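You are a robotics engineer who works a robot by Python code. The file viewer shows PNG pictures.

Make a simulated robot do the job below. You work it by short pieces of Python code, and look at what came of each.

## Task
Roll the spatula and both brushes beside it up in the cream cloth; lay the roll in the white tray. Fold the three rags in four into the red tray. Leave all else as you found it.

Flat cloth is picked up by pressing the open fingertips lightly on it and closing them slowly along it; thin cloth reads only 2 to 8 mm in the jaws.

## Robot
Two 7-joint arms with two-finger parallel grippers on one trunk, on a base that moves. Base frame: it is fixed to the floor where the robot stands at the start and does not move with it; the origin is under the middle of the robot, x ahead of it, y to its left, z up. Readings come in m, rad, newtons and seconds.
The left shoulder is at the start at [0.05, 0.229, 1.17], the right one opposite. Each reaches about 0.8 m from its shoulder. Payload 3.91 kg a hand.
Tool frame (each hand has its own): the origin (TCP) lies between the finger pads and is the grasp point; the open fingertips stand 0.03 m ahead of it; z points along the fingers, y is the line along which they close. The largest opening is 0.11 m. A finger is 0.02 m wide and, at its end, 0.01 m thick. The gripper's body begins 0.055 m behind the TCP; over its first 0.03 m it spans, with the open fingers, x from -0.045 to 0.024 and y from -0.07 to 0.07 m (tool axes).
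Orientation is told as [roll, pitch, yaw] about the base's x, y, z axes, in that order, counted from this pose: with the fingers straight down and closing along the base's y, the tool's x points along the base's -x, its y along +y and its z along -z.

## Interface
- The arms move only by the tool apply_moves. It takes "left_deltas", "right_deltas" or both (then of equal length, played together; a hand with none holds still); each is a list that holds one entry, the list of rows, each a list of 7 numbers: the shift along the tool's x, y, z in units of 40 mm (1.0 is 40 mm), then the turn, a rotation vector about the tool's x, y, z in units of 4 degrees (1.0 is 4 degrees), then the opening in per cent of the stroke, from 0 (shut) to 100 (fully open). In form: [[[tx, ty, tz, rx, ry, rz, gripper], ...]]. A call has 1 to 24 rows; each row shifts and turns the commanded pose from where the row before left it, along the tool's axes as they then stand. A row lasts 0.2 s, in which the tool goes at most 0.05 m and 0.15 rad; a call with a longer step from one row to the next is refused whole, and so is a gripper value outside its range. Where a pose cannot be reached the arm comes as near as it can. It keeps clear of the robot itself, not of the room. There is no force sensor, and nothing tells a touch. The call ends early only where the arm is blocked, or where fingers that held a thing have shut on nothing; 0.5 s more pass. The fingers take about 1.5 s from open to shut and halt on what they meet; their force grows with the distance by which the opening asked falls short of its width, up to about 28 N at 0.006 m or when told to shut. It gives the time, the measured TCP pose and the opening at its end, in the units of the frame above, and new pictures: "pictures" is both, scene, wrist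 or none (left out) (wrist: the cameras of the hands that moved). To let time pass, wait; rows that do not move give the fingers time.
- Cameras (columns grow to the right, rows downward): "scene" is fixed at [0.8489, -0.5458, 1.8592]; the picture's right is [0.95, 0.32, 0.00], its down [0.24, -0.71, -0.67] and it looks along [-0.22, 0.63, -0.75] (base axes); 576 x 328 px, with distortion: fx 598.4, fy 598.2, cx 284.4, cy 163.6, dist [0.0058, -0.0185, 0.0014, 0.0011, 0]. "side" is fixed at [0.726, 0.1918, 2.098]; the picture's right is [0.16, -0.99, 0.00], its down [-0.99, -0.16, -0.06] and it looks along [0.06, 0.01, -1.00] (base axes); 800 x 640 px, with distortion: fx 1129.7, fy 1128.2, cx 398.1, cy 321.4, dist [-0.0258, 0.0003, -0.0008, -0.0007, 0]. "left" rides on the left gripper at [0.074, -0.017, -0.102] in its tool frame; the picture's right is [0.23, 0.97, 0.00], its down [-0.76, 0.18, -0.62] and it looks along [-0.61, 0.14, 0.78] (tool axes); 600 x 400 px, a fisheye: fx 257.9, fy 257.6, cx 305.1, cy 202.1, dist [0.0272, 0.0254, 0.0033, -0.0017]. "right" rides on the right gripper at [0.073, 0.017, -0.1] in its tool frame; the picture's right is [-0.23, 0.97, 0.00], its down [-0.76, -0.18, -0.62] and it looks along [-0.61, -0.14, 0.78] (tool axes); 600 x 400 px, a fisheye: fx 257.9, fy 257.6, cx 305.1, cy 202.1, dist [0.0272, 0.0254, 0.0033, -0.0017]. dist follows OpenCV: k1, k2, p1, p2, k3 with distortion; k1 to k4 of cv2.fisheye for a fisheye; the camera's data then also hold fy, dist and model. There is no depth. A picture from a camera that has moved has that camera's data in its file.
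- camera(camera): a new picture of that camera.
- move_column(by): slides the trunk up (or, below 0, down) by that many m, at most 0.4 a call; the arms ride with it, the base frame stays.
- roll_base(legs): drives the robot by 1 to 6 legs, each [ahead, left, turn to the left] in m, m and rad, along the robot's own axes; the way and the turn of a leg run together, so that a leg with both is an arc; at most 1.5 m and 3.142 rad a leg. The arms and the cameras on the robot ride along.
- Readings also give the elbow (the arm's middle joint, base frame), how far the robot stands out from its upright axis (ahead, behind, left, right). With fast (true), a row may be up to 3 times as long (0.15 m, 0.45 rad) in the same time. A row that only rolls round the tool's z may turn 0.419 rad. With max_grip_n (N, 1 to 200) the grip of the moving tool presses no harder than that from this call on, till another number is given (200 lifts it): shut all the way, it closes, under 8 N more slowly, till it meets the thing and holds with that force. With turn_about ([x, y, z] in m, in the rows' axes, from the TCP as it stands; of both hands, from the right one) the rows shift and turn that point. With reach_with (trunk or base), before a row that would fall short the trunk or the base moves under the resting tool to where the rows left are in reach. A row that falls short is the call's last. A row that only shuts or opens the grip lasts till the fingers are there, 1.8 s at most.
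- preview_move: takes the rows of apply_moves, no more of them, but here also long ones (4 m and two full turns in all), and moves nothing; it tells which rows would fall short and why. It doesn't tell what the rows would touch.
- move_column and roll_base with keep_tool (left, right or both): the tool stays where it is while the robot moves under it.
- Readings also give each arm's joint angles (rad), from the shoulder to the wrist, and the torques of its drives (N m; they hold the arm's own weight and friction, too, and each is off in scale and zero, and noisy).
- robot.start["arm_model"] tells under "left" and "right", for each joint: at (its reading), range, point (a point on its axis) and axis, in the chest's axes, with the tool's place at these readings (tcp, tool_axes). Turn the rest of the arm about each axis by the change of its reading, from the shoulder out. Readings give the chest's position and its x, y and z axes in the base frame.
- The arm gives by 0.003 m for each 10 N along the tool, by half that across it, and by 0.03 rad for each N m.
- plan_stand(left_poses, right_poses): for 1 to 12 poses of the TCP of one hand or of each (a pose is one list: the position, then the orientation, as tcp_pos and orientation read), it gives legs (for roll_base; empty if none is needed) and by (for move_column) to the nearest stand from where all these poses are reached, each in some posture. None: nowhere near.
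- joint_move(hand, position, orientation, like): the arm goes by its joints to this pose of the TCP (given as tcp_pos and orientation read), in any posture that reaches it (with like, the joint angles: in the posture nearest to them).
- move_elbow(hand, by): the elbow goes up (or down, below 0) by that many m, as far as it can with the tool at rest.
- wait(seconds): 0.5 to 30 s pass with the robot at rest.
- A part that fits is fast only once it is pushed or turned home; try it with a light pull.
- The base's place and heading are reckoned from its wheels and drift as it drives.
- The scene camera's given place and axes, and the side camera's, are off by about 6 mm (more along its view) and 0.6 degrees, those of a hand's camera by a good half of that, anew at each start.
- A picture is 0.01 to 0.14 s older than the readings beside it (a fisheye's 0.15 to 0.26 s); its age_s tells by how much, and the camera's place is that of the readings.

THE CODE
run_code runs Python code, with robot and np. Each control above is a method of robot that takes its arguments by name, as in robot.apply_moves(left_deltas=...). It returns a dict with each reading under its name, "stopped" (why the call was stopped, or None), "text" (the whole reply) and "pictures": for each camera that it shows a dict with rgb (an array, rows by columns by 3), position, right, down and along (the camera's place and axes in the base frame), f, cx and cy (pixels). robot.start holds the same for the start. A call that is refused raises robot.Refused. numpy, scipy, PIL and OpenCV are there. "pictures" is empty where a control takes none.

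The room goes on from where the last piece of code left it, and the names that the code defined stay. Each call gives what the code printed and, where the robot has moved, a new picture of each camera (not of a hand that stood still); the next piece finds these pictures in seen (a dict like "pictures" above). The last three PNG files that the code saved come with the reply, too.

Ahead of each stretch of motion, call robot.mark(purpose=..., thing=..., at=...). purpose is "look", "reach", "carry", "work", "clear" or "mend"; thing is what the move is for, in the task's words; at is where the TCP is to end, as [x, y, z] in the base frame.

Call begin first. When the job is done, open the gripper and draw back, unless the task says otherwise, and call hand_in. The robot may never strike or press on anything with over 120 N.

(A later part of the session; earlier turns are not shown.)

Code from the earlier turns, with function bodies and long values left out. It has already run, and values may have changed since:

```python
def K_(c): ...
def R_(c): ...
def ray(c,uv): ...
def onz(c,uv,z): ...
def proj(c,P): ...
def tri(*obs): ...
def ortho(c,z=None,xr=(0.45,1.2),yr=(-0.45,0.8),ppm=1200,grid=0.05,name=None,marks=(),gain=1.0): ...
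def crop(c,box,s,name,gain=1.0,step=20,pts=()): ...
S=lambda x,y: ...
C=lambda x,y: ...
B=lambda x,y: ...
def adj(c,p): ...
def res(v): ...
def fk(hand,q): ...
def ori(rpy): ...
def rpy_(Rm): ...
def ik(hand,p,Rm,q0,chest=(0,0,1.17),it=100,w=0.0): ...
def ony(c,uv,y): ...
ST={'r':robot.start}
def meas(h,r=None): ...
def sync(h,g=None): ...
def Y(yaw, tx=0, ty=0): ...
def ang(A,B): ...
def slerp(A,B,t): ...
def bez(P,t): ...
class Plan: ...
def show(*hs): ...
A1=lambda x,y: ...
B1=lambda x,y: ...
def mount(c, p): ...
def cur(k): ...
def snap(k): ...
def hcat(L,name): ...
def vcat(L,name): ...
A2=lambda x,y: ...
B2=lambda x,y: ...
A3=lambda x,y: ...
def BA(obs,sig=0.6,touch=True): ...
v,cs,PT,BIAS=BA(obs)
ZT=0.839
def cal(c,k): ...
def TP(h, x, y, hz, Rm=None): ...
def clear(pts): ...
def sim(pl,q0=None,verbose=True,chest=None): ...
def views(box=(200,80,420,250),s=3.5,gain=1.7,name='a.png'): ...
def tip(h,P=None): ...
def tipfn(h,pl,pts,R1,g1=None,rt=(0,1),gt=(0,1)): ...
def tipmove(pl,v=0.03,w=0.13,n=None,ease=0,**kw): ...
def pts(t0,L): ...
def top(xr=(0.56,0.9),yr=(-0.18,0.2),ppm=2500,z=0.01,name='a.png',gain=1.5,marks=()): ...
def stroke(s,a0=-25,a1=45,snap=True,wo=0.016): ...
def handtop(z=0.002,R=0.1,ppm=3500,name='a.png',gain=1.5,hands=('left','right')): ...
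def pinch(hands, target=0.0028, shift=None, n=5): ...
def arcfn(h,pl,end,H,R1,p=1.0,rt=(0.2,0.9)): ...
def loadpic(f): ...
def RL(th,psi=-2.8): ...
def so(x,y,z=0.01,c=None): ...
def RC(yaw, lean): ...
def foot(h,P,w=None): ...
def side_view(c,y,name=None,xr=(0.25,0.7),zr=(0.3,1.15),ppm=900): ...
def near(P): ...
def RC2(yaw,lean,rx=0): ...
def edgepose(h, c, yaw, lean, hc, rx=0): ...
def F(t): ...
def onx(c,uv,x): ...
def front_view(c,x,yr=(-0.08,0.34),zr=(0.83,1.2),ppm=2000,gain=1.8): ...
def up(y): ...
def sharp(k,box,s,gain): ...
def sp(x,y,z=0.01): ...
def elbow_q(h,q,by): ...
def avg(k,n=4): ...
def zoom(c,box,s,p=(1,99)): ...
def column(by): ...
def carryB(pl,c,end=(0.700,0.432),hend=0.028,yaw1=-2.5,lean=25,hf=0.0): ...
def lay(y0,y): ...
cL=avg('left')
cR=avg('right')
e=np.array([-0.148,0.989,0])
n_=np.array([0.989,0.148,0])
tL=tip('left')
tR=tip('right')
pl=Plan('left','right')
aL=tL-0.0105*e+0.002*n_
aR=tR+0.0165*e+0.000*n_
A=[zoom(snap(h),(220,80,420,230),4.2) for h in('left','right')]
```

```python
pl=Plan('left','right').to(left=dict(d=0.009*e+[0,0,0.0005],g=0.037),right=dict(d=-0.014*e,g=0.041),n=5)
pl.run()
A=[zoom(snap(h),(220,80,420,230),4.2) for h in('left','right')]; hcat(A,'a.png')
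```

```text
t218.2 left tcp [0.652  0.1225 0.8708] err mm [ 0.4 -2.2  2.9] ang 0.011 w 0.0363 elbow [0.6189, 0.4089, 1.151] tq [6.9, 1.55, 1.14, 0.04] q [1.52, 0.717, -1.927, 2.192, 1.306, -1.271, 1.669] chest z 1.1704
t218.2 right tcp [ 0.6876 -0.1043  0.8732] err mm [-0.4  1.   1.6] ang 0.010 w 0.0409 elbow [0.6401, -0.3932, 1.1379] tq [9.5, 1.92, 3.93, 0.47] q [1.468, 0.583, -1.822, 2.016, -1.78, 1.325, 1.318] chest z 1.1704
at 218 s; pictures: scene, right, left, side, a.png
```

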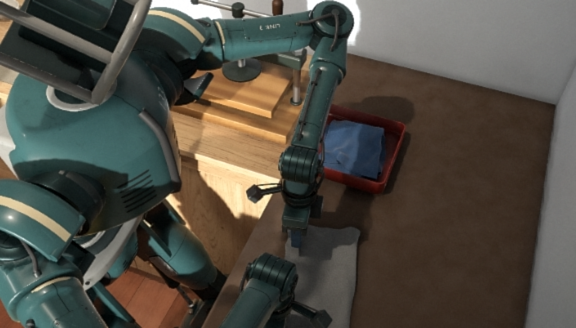

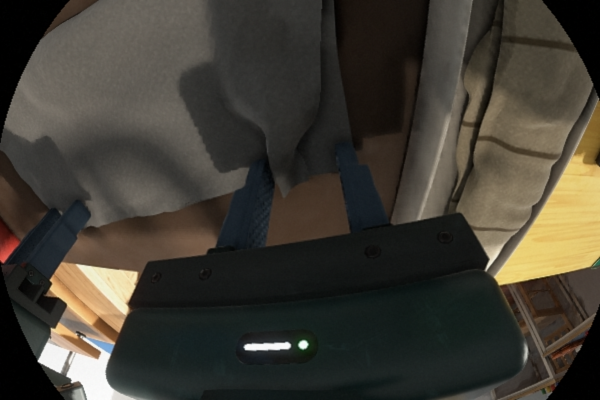

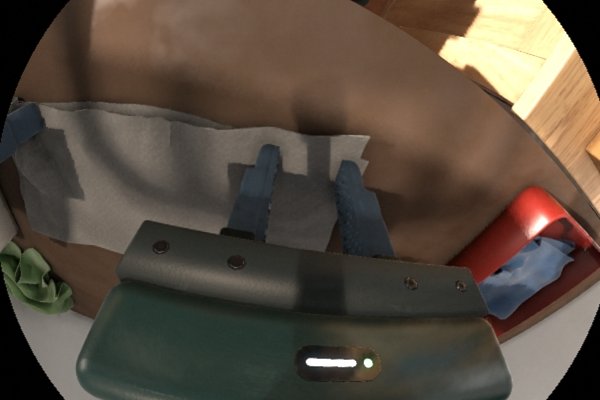

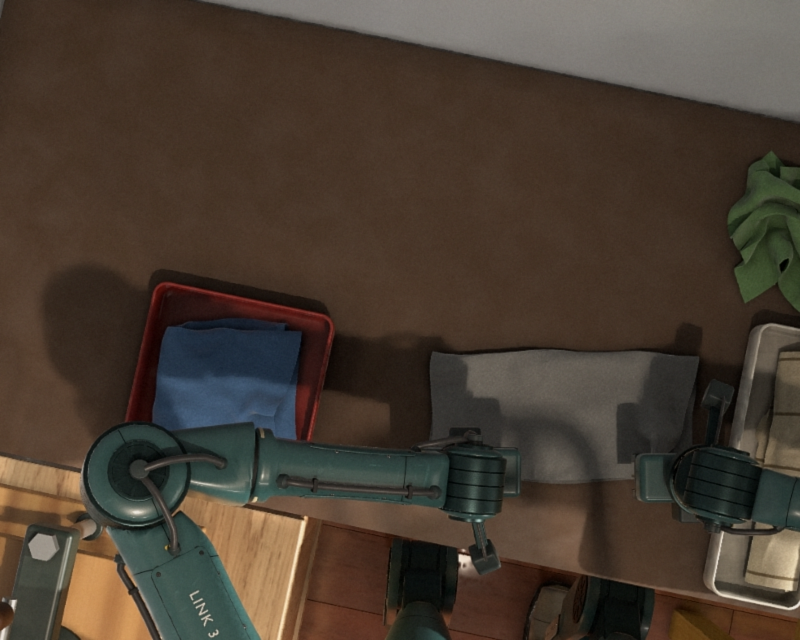

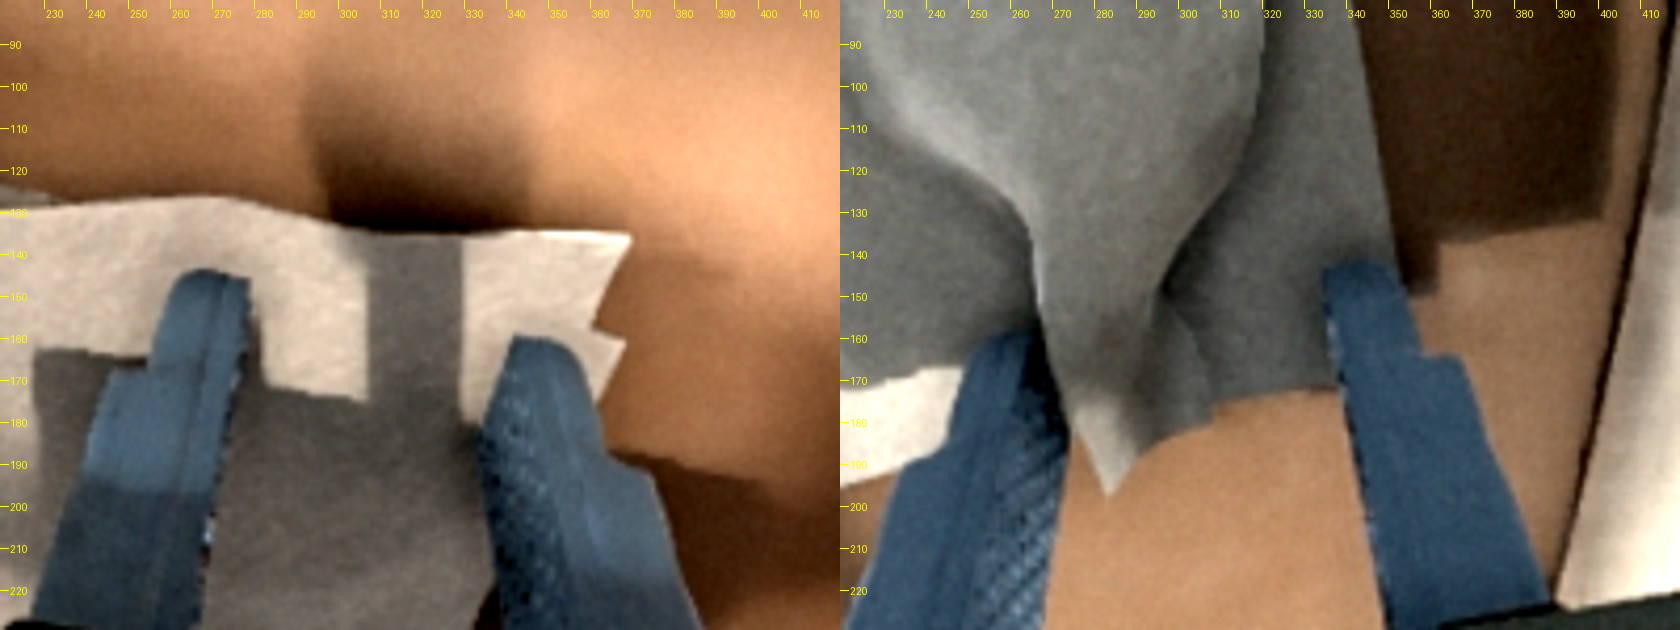

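```python
cR=avg('right'); t=tip('right'); print(t)
p,Rm=meas('right'); w=ST['r']['right_width']
mk=[p+BIAS['right']+Rm@[x,s*w/2,0.03] for x in(-.01,.01) for s in(-1,1)]
ortho(cR,z=ZT+0.004,xr=(0.65,0.74),yr=(-0.15,-0.05),ppm=9000,grid=0.01,gain=2.2,marks=mk,name='a.png')
zoom(avg('left'),(5,70,105,190),8).save('b.png')
```

```text
[ 0.685  -0.1043  0.0005]
at 218 s; pictures: a.png, b.png
```

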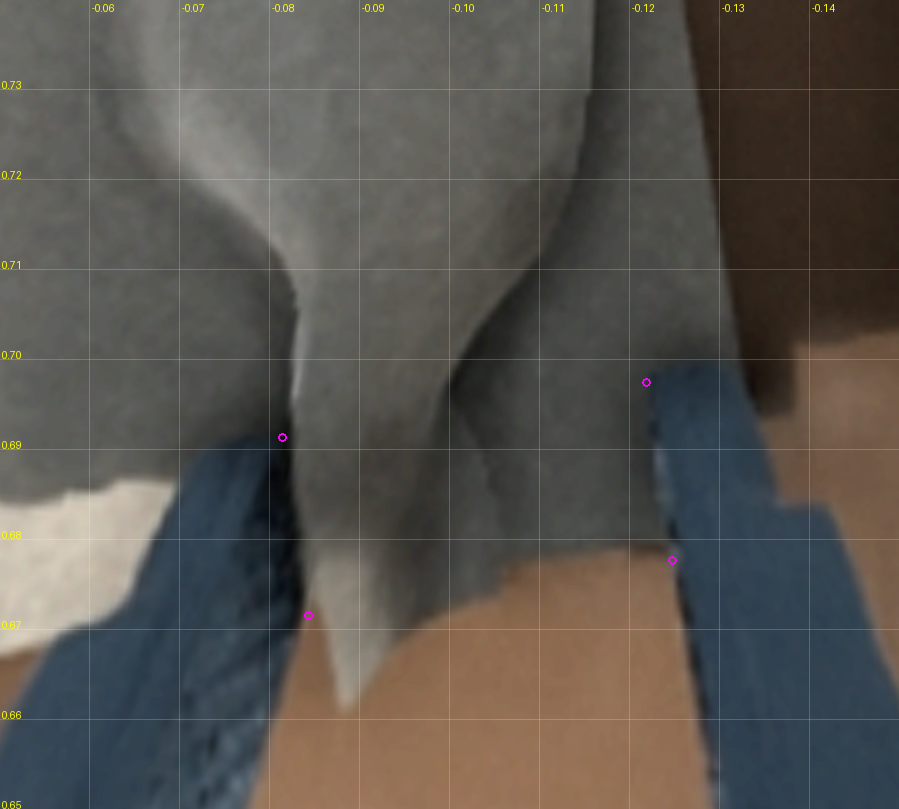

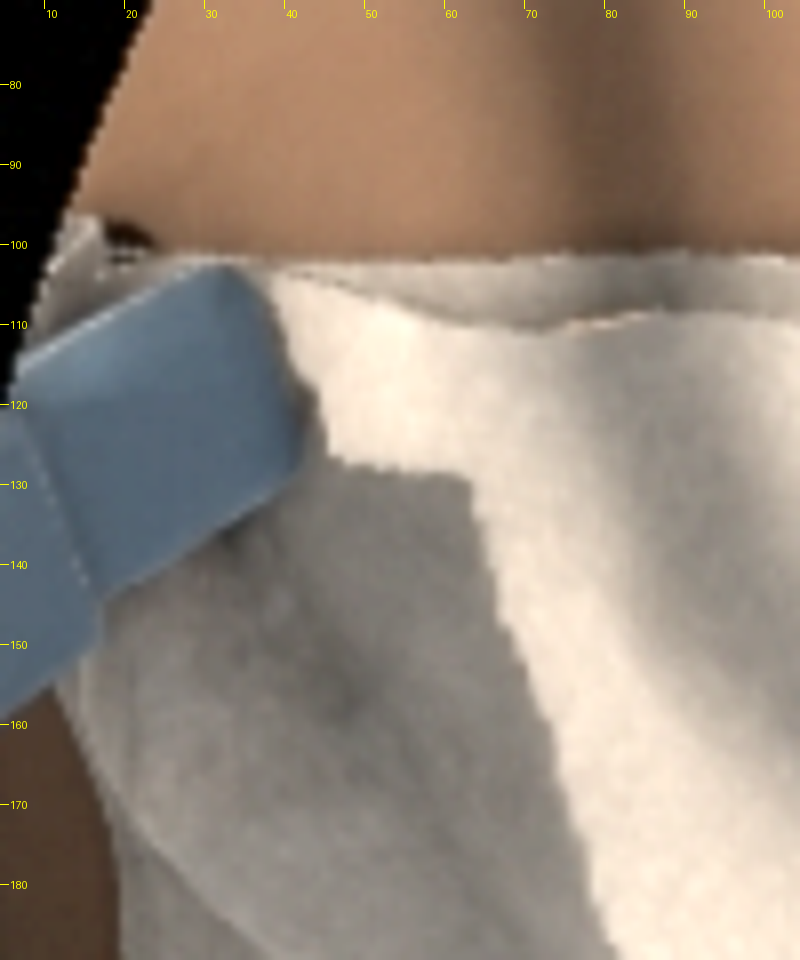

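```python
pl=Plan('right'); a=tip('right')+0.016*e-0.001*n_
tipmove(pl,right=dict(pts=[[0.685,-0.103,0.012]],R1=Y(-171.5)),n=1)
tipmove(pl,right=dict(pts=[[a[0],a[1],0.013]],R1=Y(-171.5),g1=0.0125),n=3)
tipmove(pl,right=dict(pts=[[a[0],a[1],-0.002]],R1=Y(-171.5)),n=2)
pl.to(n=1,right=dict(d=[0,0,0]))
pl.to(right=dict(d=-0.0135*e,g=0.0395),n=5)
pl.run()
zoom(snap('right'),(220,80,420,230),5).save('a.png')
```

```text
t220.9 right tcp [ 0.687  -0.1008  0.8734] err mm [0.4 2.2 4.3] ang 0.008 w 0.0388 elbow [0.6421, -0.3901, 1.1362] tq [7.65, 2.75, 1.9, 0.25] q [1.461, 0.574, -1.815, 2.018, -1.791, 1.332, 1.332] chest z 1.1704
at 221 s; pictures: scene, right, side, a.png
```

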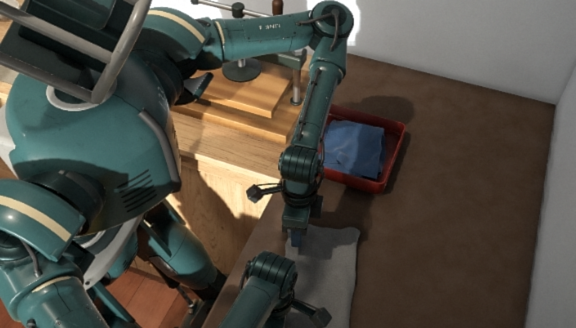

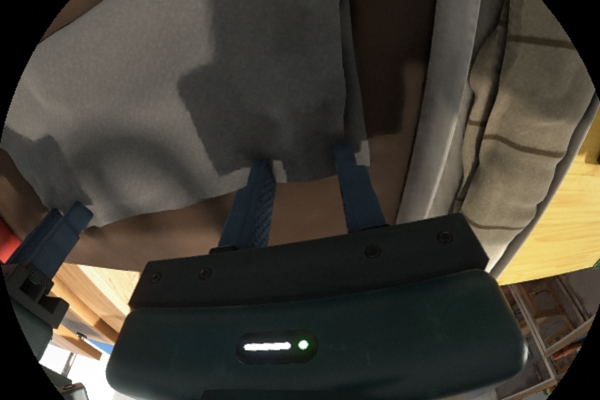

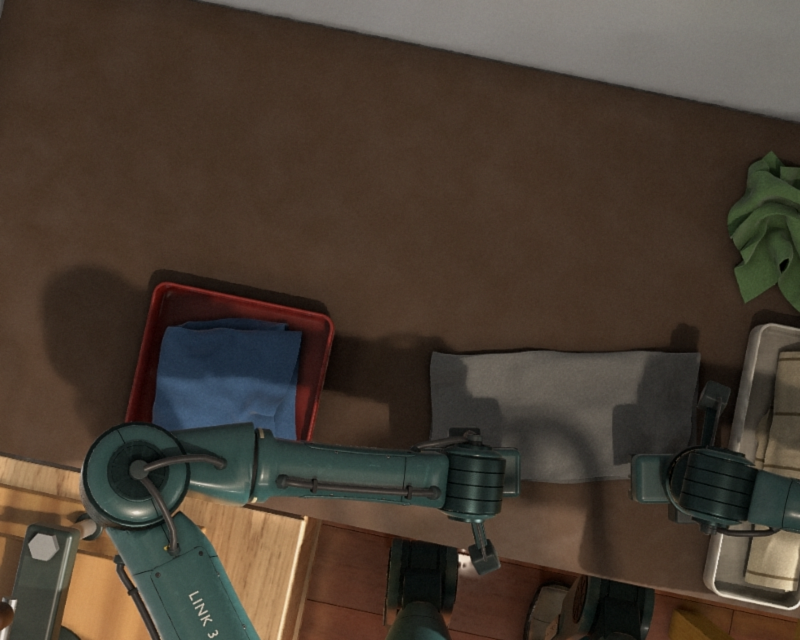

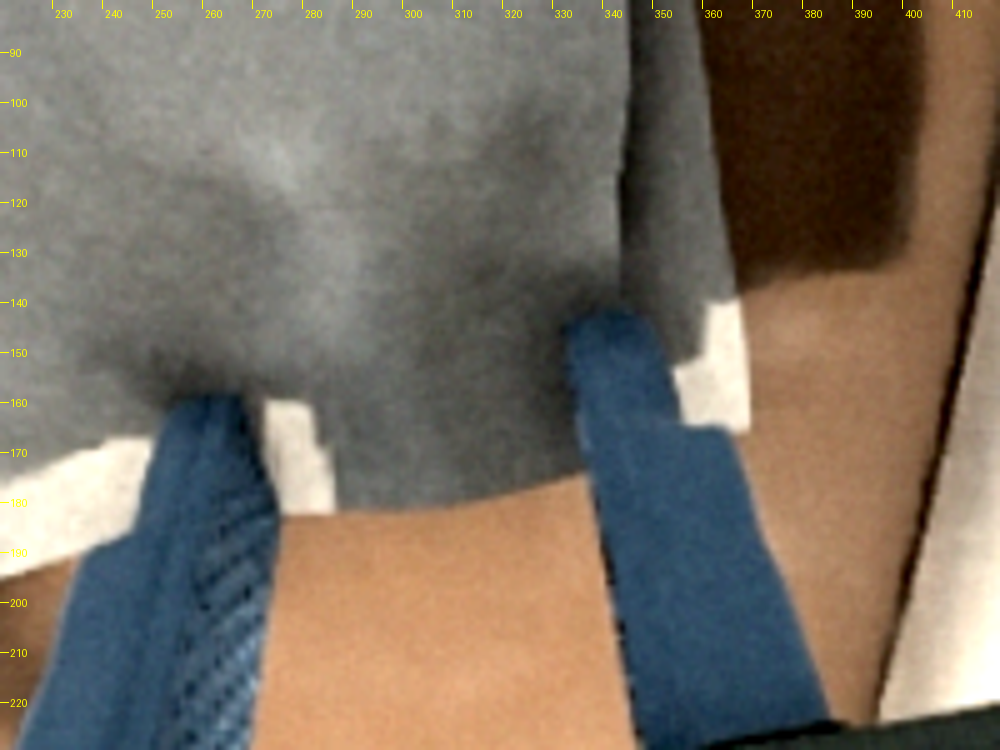

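```python
robot.mark(purpose='reach',thing='grey rag',at=TP('left',0.727,0.009,0.0).round(3).tolist())
pl=Plan('left','right'); tL=tip('left'); tR=tip('right')
tipmove(pl,left=dict(pts=[tL+[0,0,0.06],[0.67,0.11,0.06],[0.727,0.009,0.06],[0.727,0.009,0.03]],R1=Y(8.3),g1=0.07,gt=(0.15,0.9)),right=dict(pts=[tR+[0,0,0.075],[0.76,-0.17,0.10],[0.87,-0.19,0.085],[0.903,-0.176,0.06]],R1=Y(-148),g1=0.014,gt=(0.2,1),rt=(0.2,1)),v=0.035,ease=0.6)
sim(pl); print(np.round([np.linalg.norm((tip('left',a)-tip('right',b))[:2]) for a,b in zip(pl.P['left'],pl.P['right'])],3)); print(np.round([tip('right',b) for b in pl.P['right']],3))
pl.run()
top(xr=(0.58,0.86),yr=(-0.18,0.22),ppm=3200,z=0.005,name='b.png',gain=2.0)
handtop(z=0.004,R=0.17,ppm=2800,name='c.png',hands=('left',))
```

```text
left ik err 0.0000 joint margin 0.31 press clearance 0.111 end q [ 1.54  0.31 -1.81  1.76  1.5  -1.33  1.6 ] elbow [0.673  0.2964 1.158 ]
right ik err 0.0002 joint margin 0.48 press clearance 9.000 end q [ 1.54  0.43 -1.7   1.11 -1.53  1.44  0.12] elbow [ 0.6621 -0.3484  1.1607]
[0.228 0.23  0.236 0.244 0.25  0.253 0.255 0.254 0.253 0.252 0.255]
[[ 0.684 -0.102 -0.002]
 [ 0.686 -0.104  0.02 ]
 [ 0.697 -0.112  0.043]
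 [ 0.716 -0.125  0.061]
 [ 0.741 -0.139  0.073]
 [ 0.768 -0.152  0.08 ]
 [ 0.797 -0.164  0.083]
 [ 0.827 -0.172  0.082]
 [ 0.856 -0.178  0.078]
 [ 0.883 -0.18   0.07 ]
 [ 0.903 -0.176  0.06 ]]
t223.4 left tcp [0.7253 0.009  0.8953] err mm [-0.4 -0.3 -0.6] ang 0.005 w 0.0692 elbow [0.674, 0.2971, 1.156] tq [11.88, 0.7, 5.31, -0.22] q [1.543, 0.314, -1.805, 1.761, 1.501, -1.337, 1.607] chest z 1.1687
t223.4 right tcp [ 0.9054 -0.1771  0.9297] err mm [-0.5 -0.1 -1.4] ang 0.004 w 0.0137 elbow [0.6631, -0.349, 1.1579] tq [14.98, 1.16, 5.39, -0.07] q [1.541, 0.429, -1.691, 1.115, -1.536, 1.443, 0.127] chest z 1.1687
at 223 s; pictures: scene, right, left, side, b.png, c.png
```

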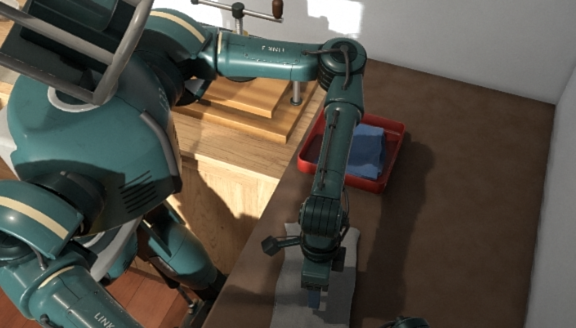

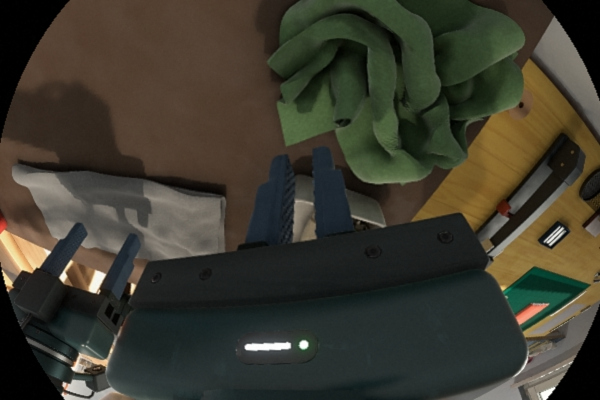

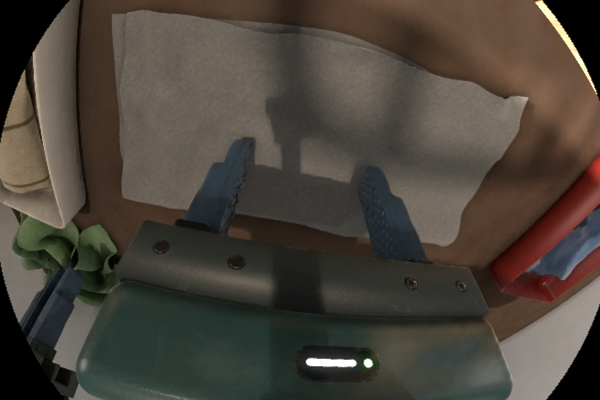

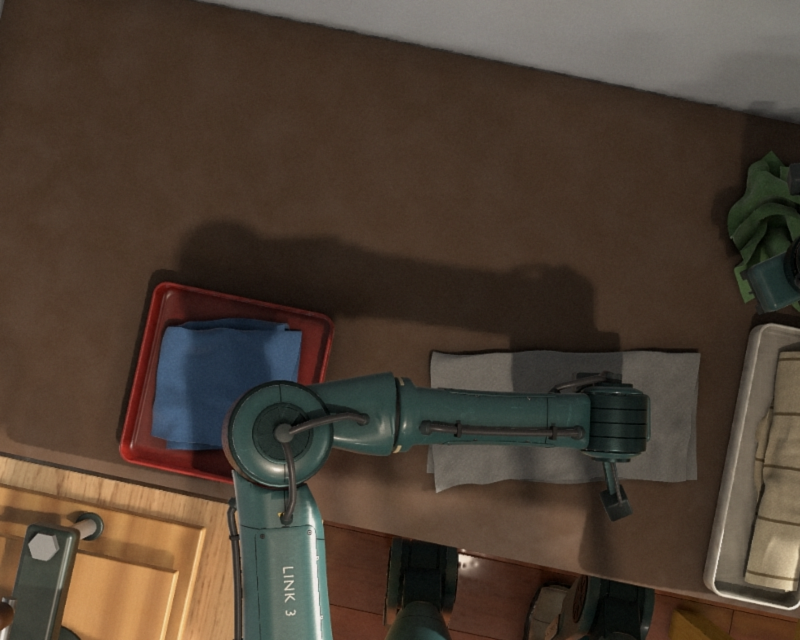

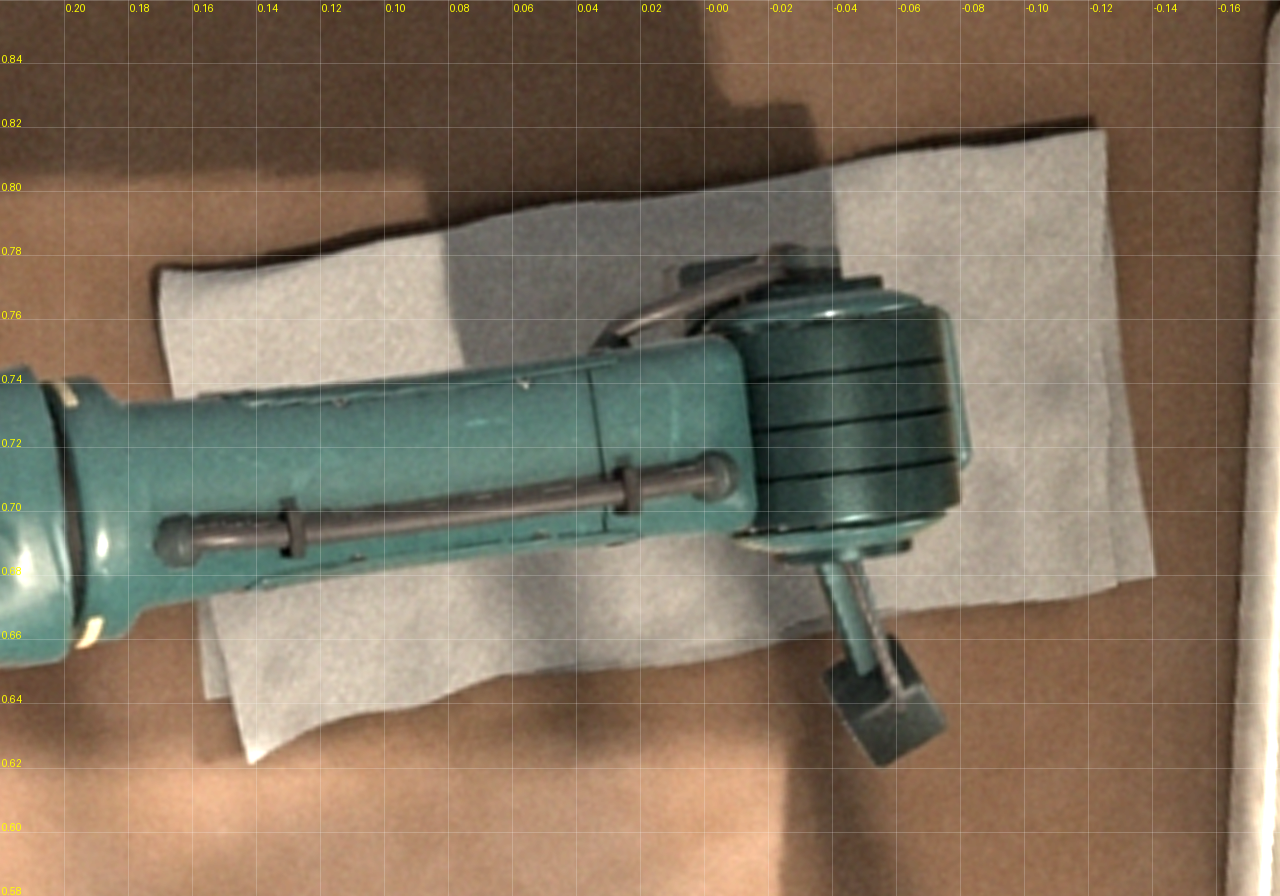

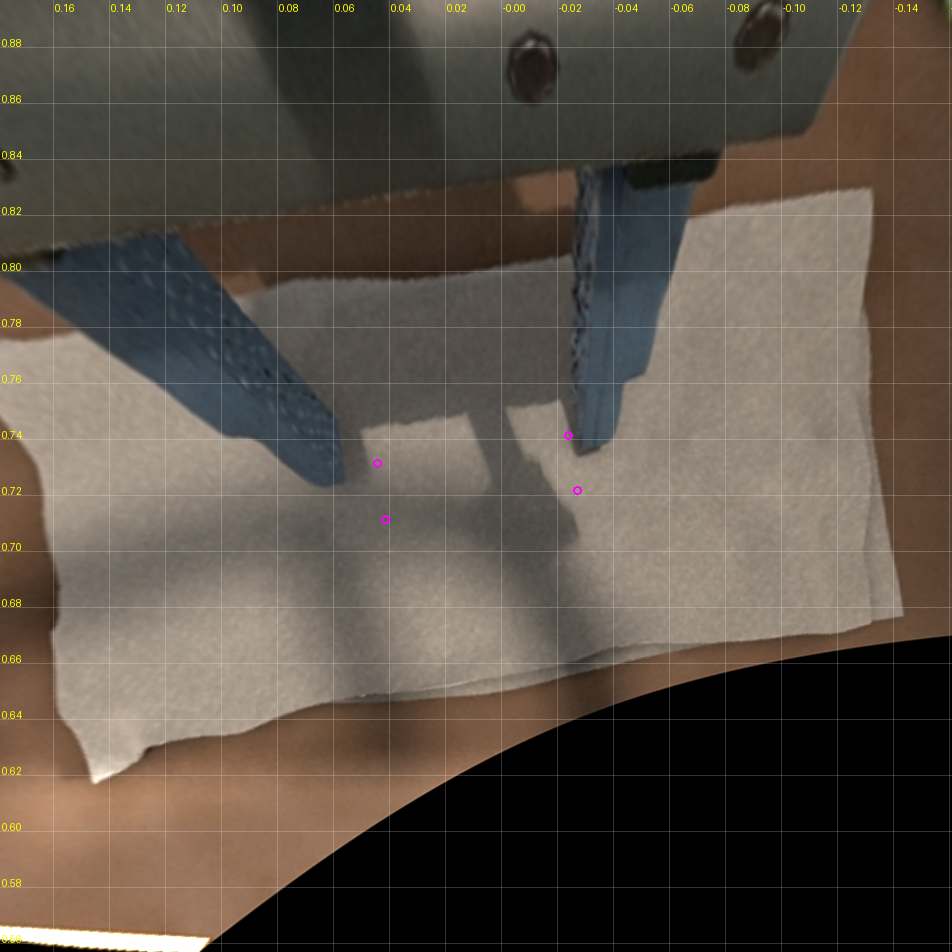

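```python
pl=Plan('left')
tipmove(pl,left=dict(pts=[[0.727,0.009,0.008]],R1=Y(8.3)),n=1)
tipmove(pl,left=dict(pts=[[0.727,0.009,0.000]],R1=Y(8.3)),n=1)
pl.run()
pl=Plan('left').to(n=6,left=dict(g=0.022))
tipmove(pl,left=dict(pts=[[0.727,0.009,0.009]],R1=Y(8.3),g1=0.013),n=2)
pl.to(n=1,left=dict(g=0))
pl.run()
zoom(snap('left'),(50,0,580,300),2.6).save('a.png')
zoom(snap('right'),(0,130,250,300),5).save('b.png')
```

```text
t224.1 left tcp [0.7259 0.0086 0.8692] err mm [ 0.2 -0.7  3.3] ang 0.010 w 0.069 elbow [0.6728, 0.2948, 1.1401] tq [8.27, -0.37, 2.54, -0.37] q [1.491, 0.305, -1.829, 1.733, 1.447, -1.297, 1.602] chest z 1.1687
t232.4 left tcp [0.7256 0.0092 0.8741] err mm [-0.1 -0.1 -0.8] ang 0.004 w 0.0042 elbow [0.674, 0.293, 1.1469] tq [12.59, -0.03, 5.33, -0.23] q [1.51, 0.3, -1.84, 1.738, 1.463, -1.3, 1.607] chest z 1.1706
at 232 s; pictures: scene, left, side, a.png, b.png
```

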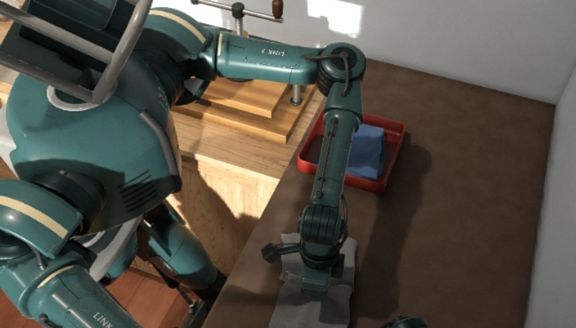

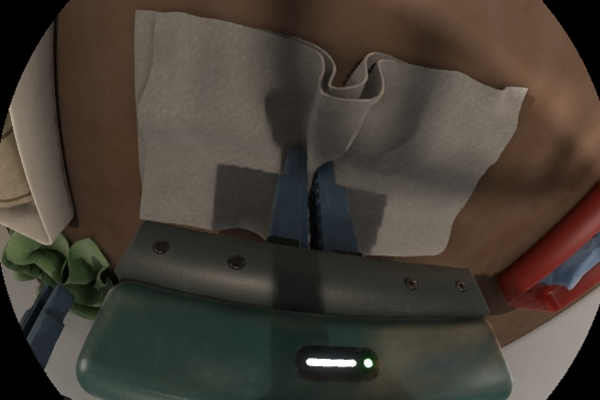

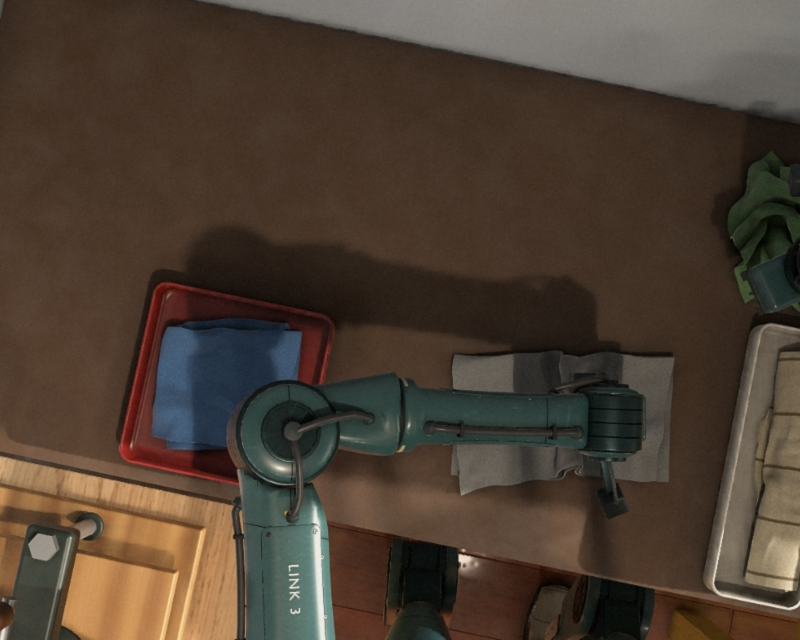

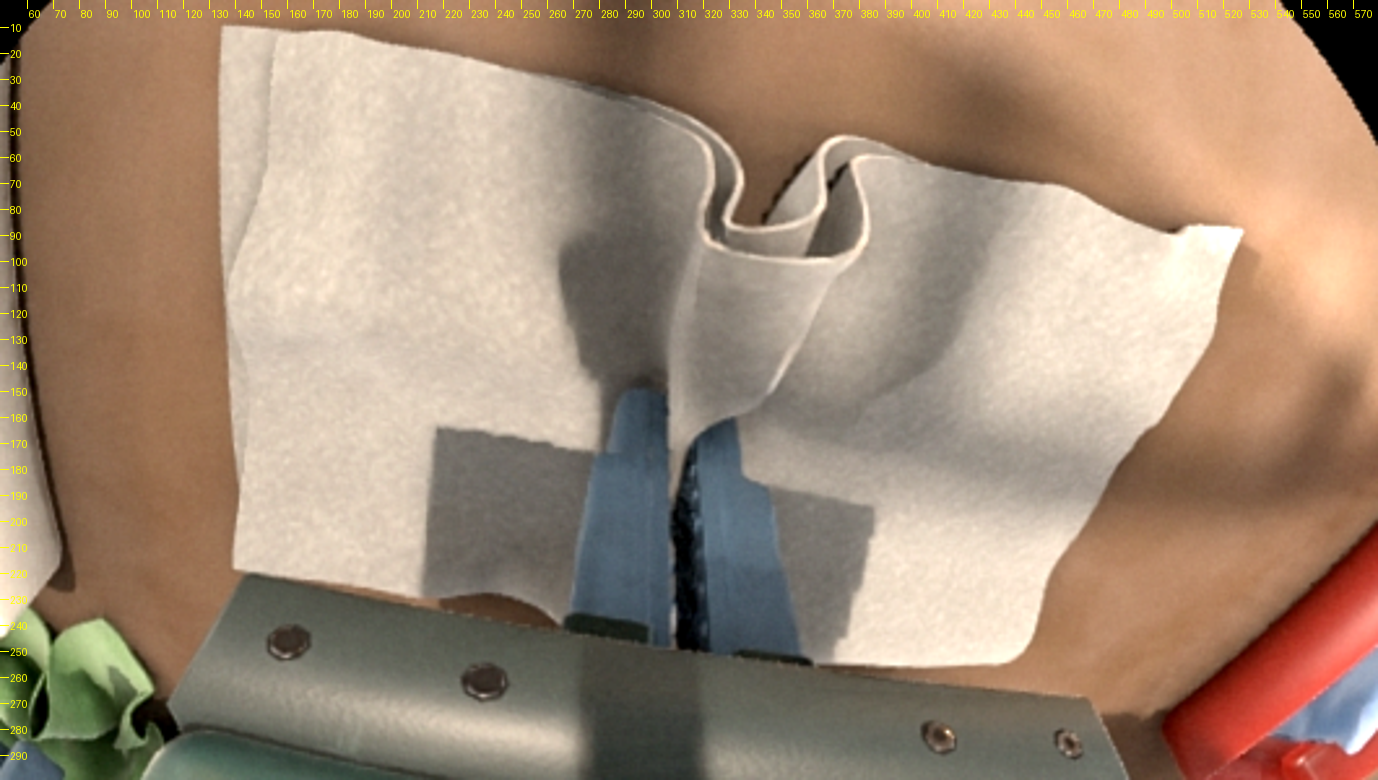

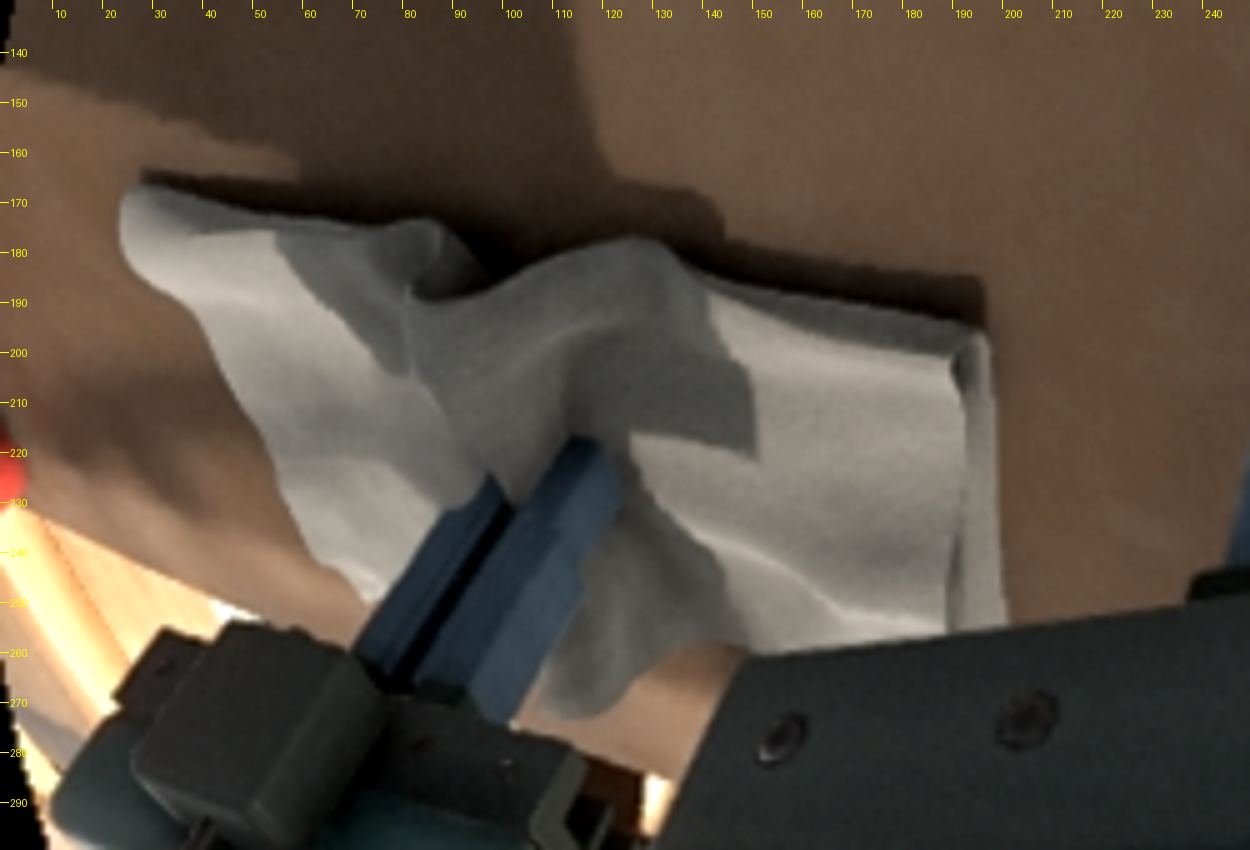

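```python
robot.mark(purpose='work',thing='grey rag: second fold',at=TP('left',0.727,0.009,0.11).round(3).tolist())
column(0.10)
zoom(snap('left'),(100,0,520,300),3).save('a.png')
hcat([zoom(snap('scene'),(240,200,380,328),6),zoom(snap('right'),(40,100,300,300),4)],'b.png')
```

```text
None [0.3234, -0.009, 1.2707] [0.7261, 0.0084, 0.9729] [0.9055, -0.177, 1.0292] 0.0042 0.0137
left diff to shifted cmd [ 0.0004 -0.0009 -0.002 ]
right diff to shifted cmd [-0.0004 -0.     -0.0019]
at 234 s; pictures: scene, right, left, side, a.png, b.png
```

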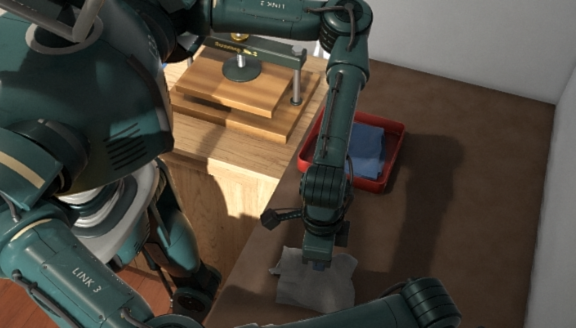

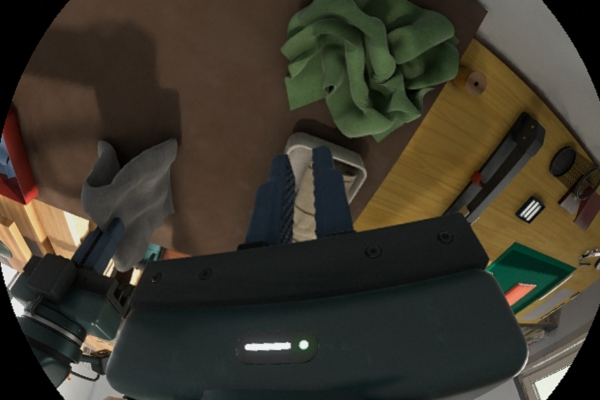

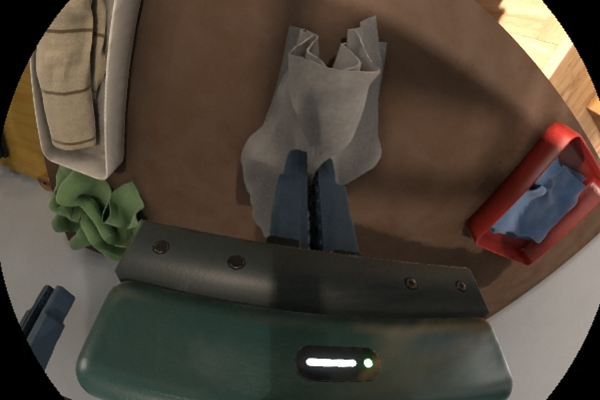

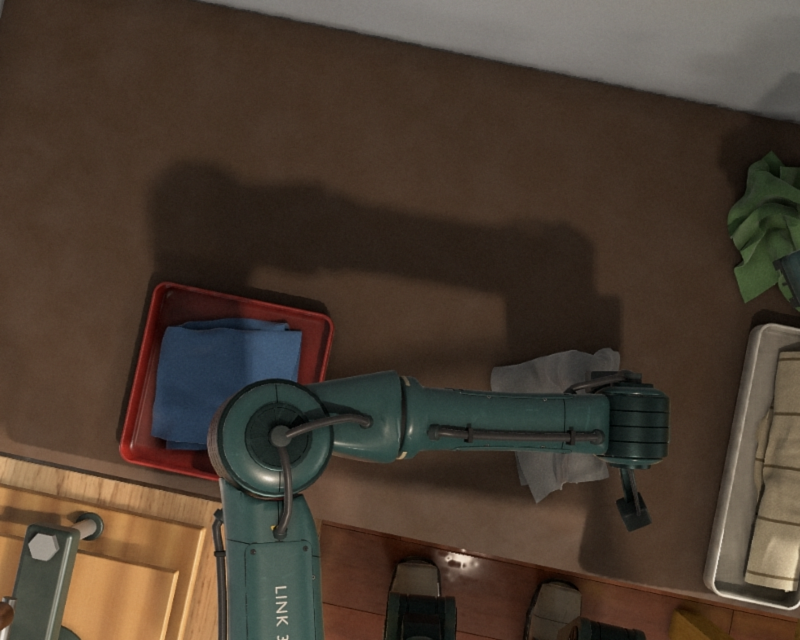

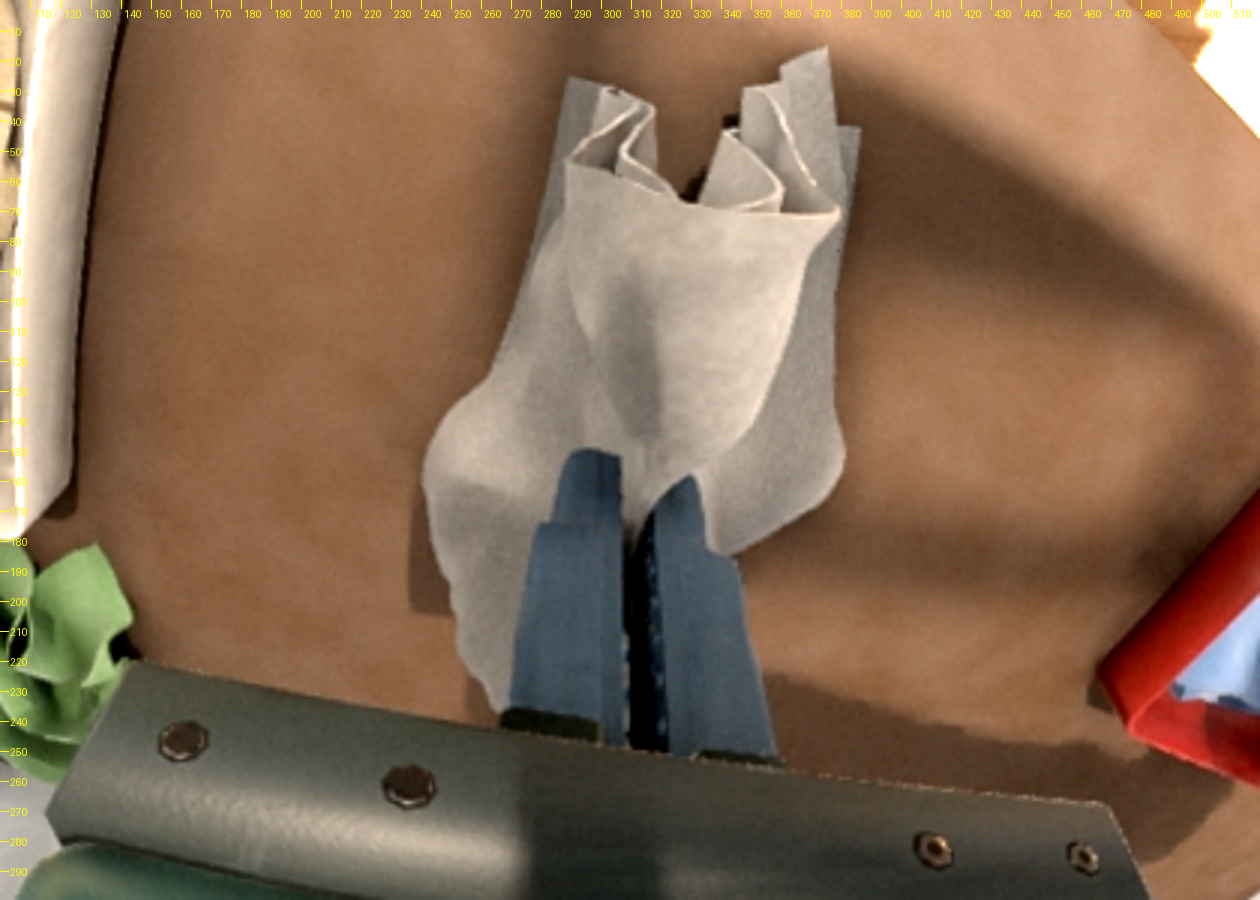

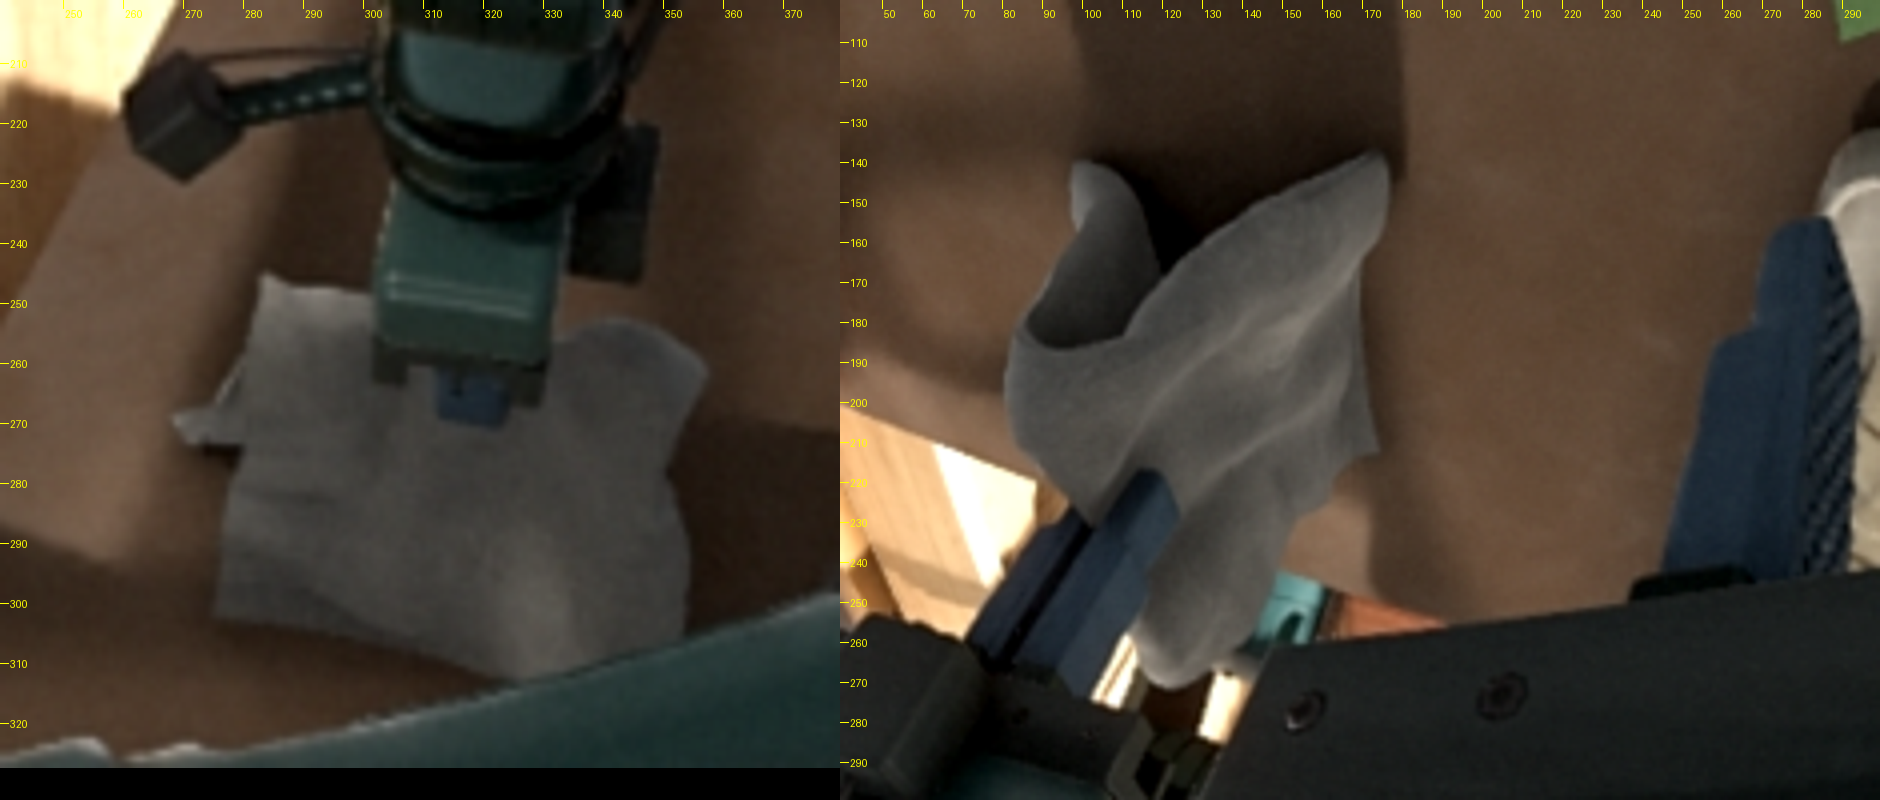

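```python
robot.mark(purpose='carry',thing='grey rag',at=TP('left',0.700,0.428,0.047,Y(-2.5,-28)).round(3).tolist())
pl=Plan('left'); c=tip('left')
tipmove(pl,left=dict(pts=[[c[0],c[1]+0.01,0.155],[0.708,0.11,0.155],[0.704,0.235,0.138]],R1=Y(-2.5)),v=0.038,ease=0.4)
tipmove(pl,left=dict(pts=[[0.703,0.29,0.13],[0.702,0.345,0.097]],R1=Y(-2.5,-14)),v=0.024,w=0.1)
sim(pl); pl.run()
zoom(snap('left'),(100,0,520,300),3).save('a.png')
hcat([zoom(snap('scene'),(270,90,430,230),6),zoom(snap('right'),(0,80,160,240),5.2)],'b.png')
top(xr=(0.56,0.85),yr=(0.15,0.54),ppm=3000,z=0.03,name='c.png',gain=1.8)
```

```text
left ik err 0.0001 joint margin 0.41 press clearance 0.064 end q [ 1.54  1.38 -1.94  1.88  1.68 -1.08  0.38] elbow [0.4509 0.5206 1.261 ]
t237.4 left tcp [0.7016 0.3539 0.9627] err mm [0.9 1.3 0.7] ang 0.003 w 0.0042 elbow [0.451, 0.5199, 1.262] tq [6.81, 1.32, 5.08, 0.37] q [1.442, 1.375, -1.854, 1.862, 1.66, -1.077, 0.374] chest z 1.2775
at 238 s; pictures: scene, left, side, a.png, b.png, c.png
```

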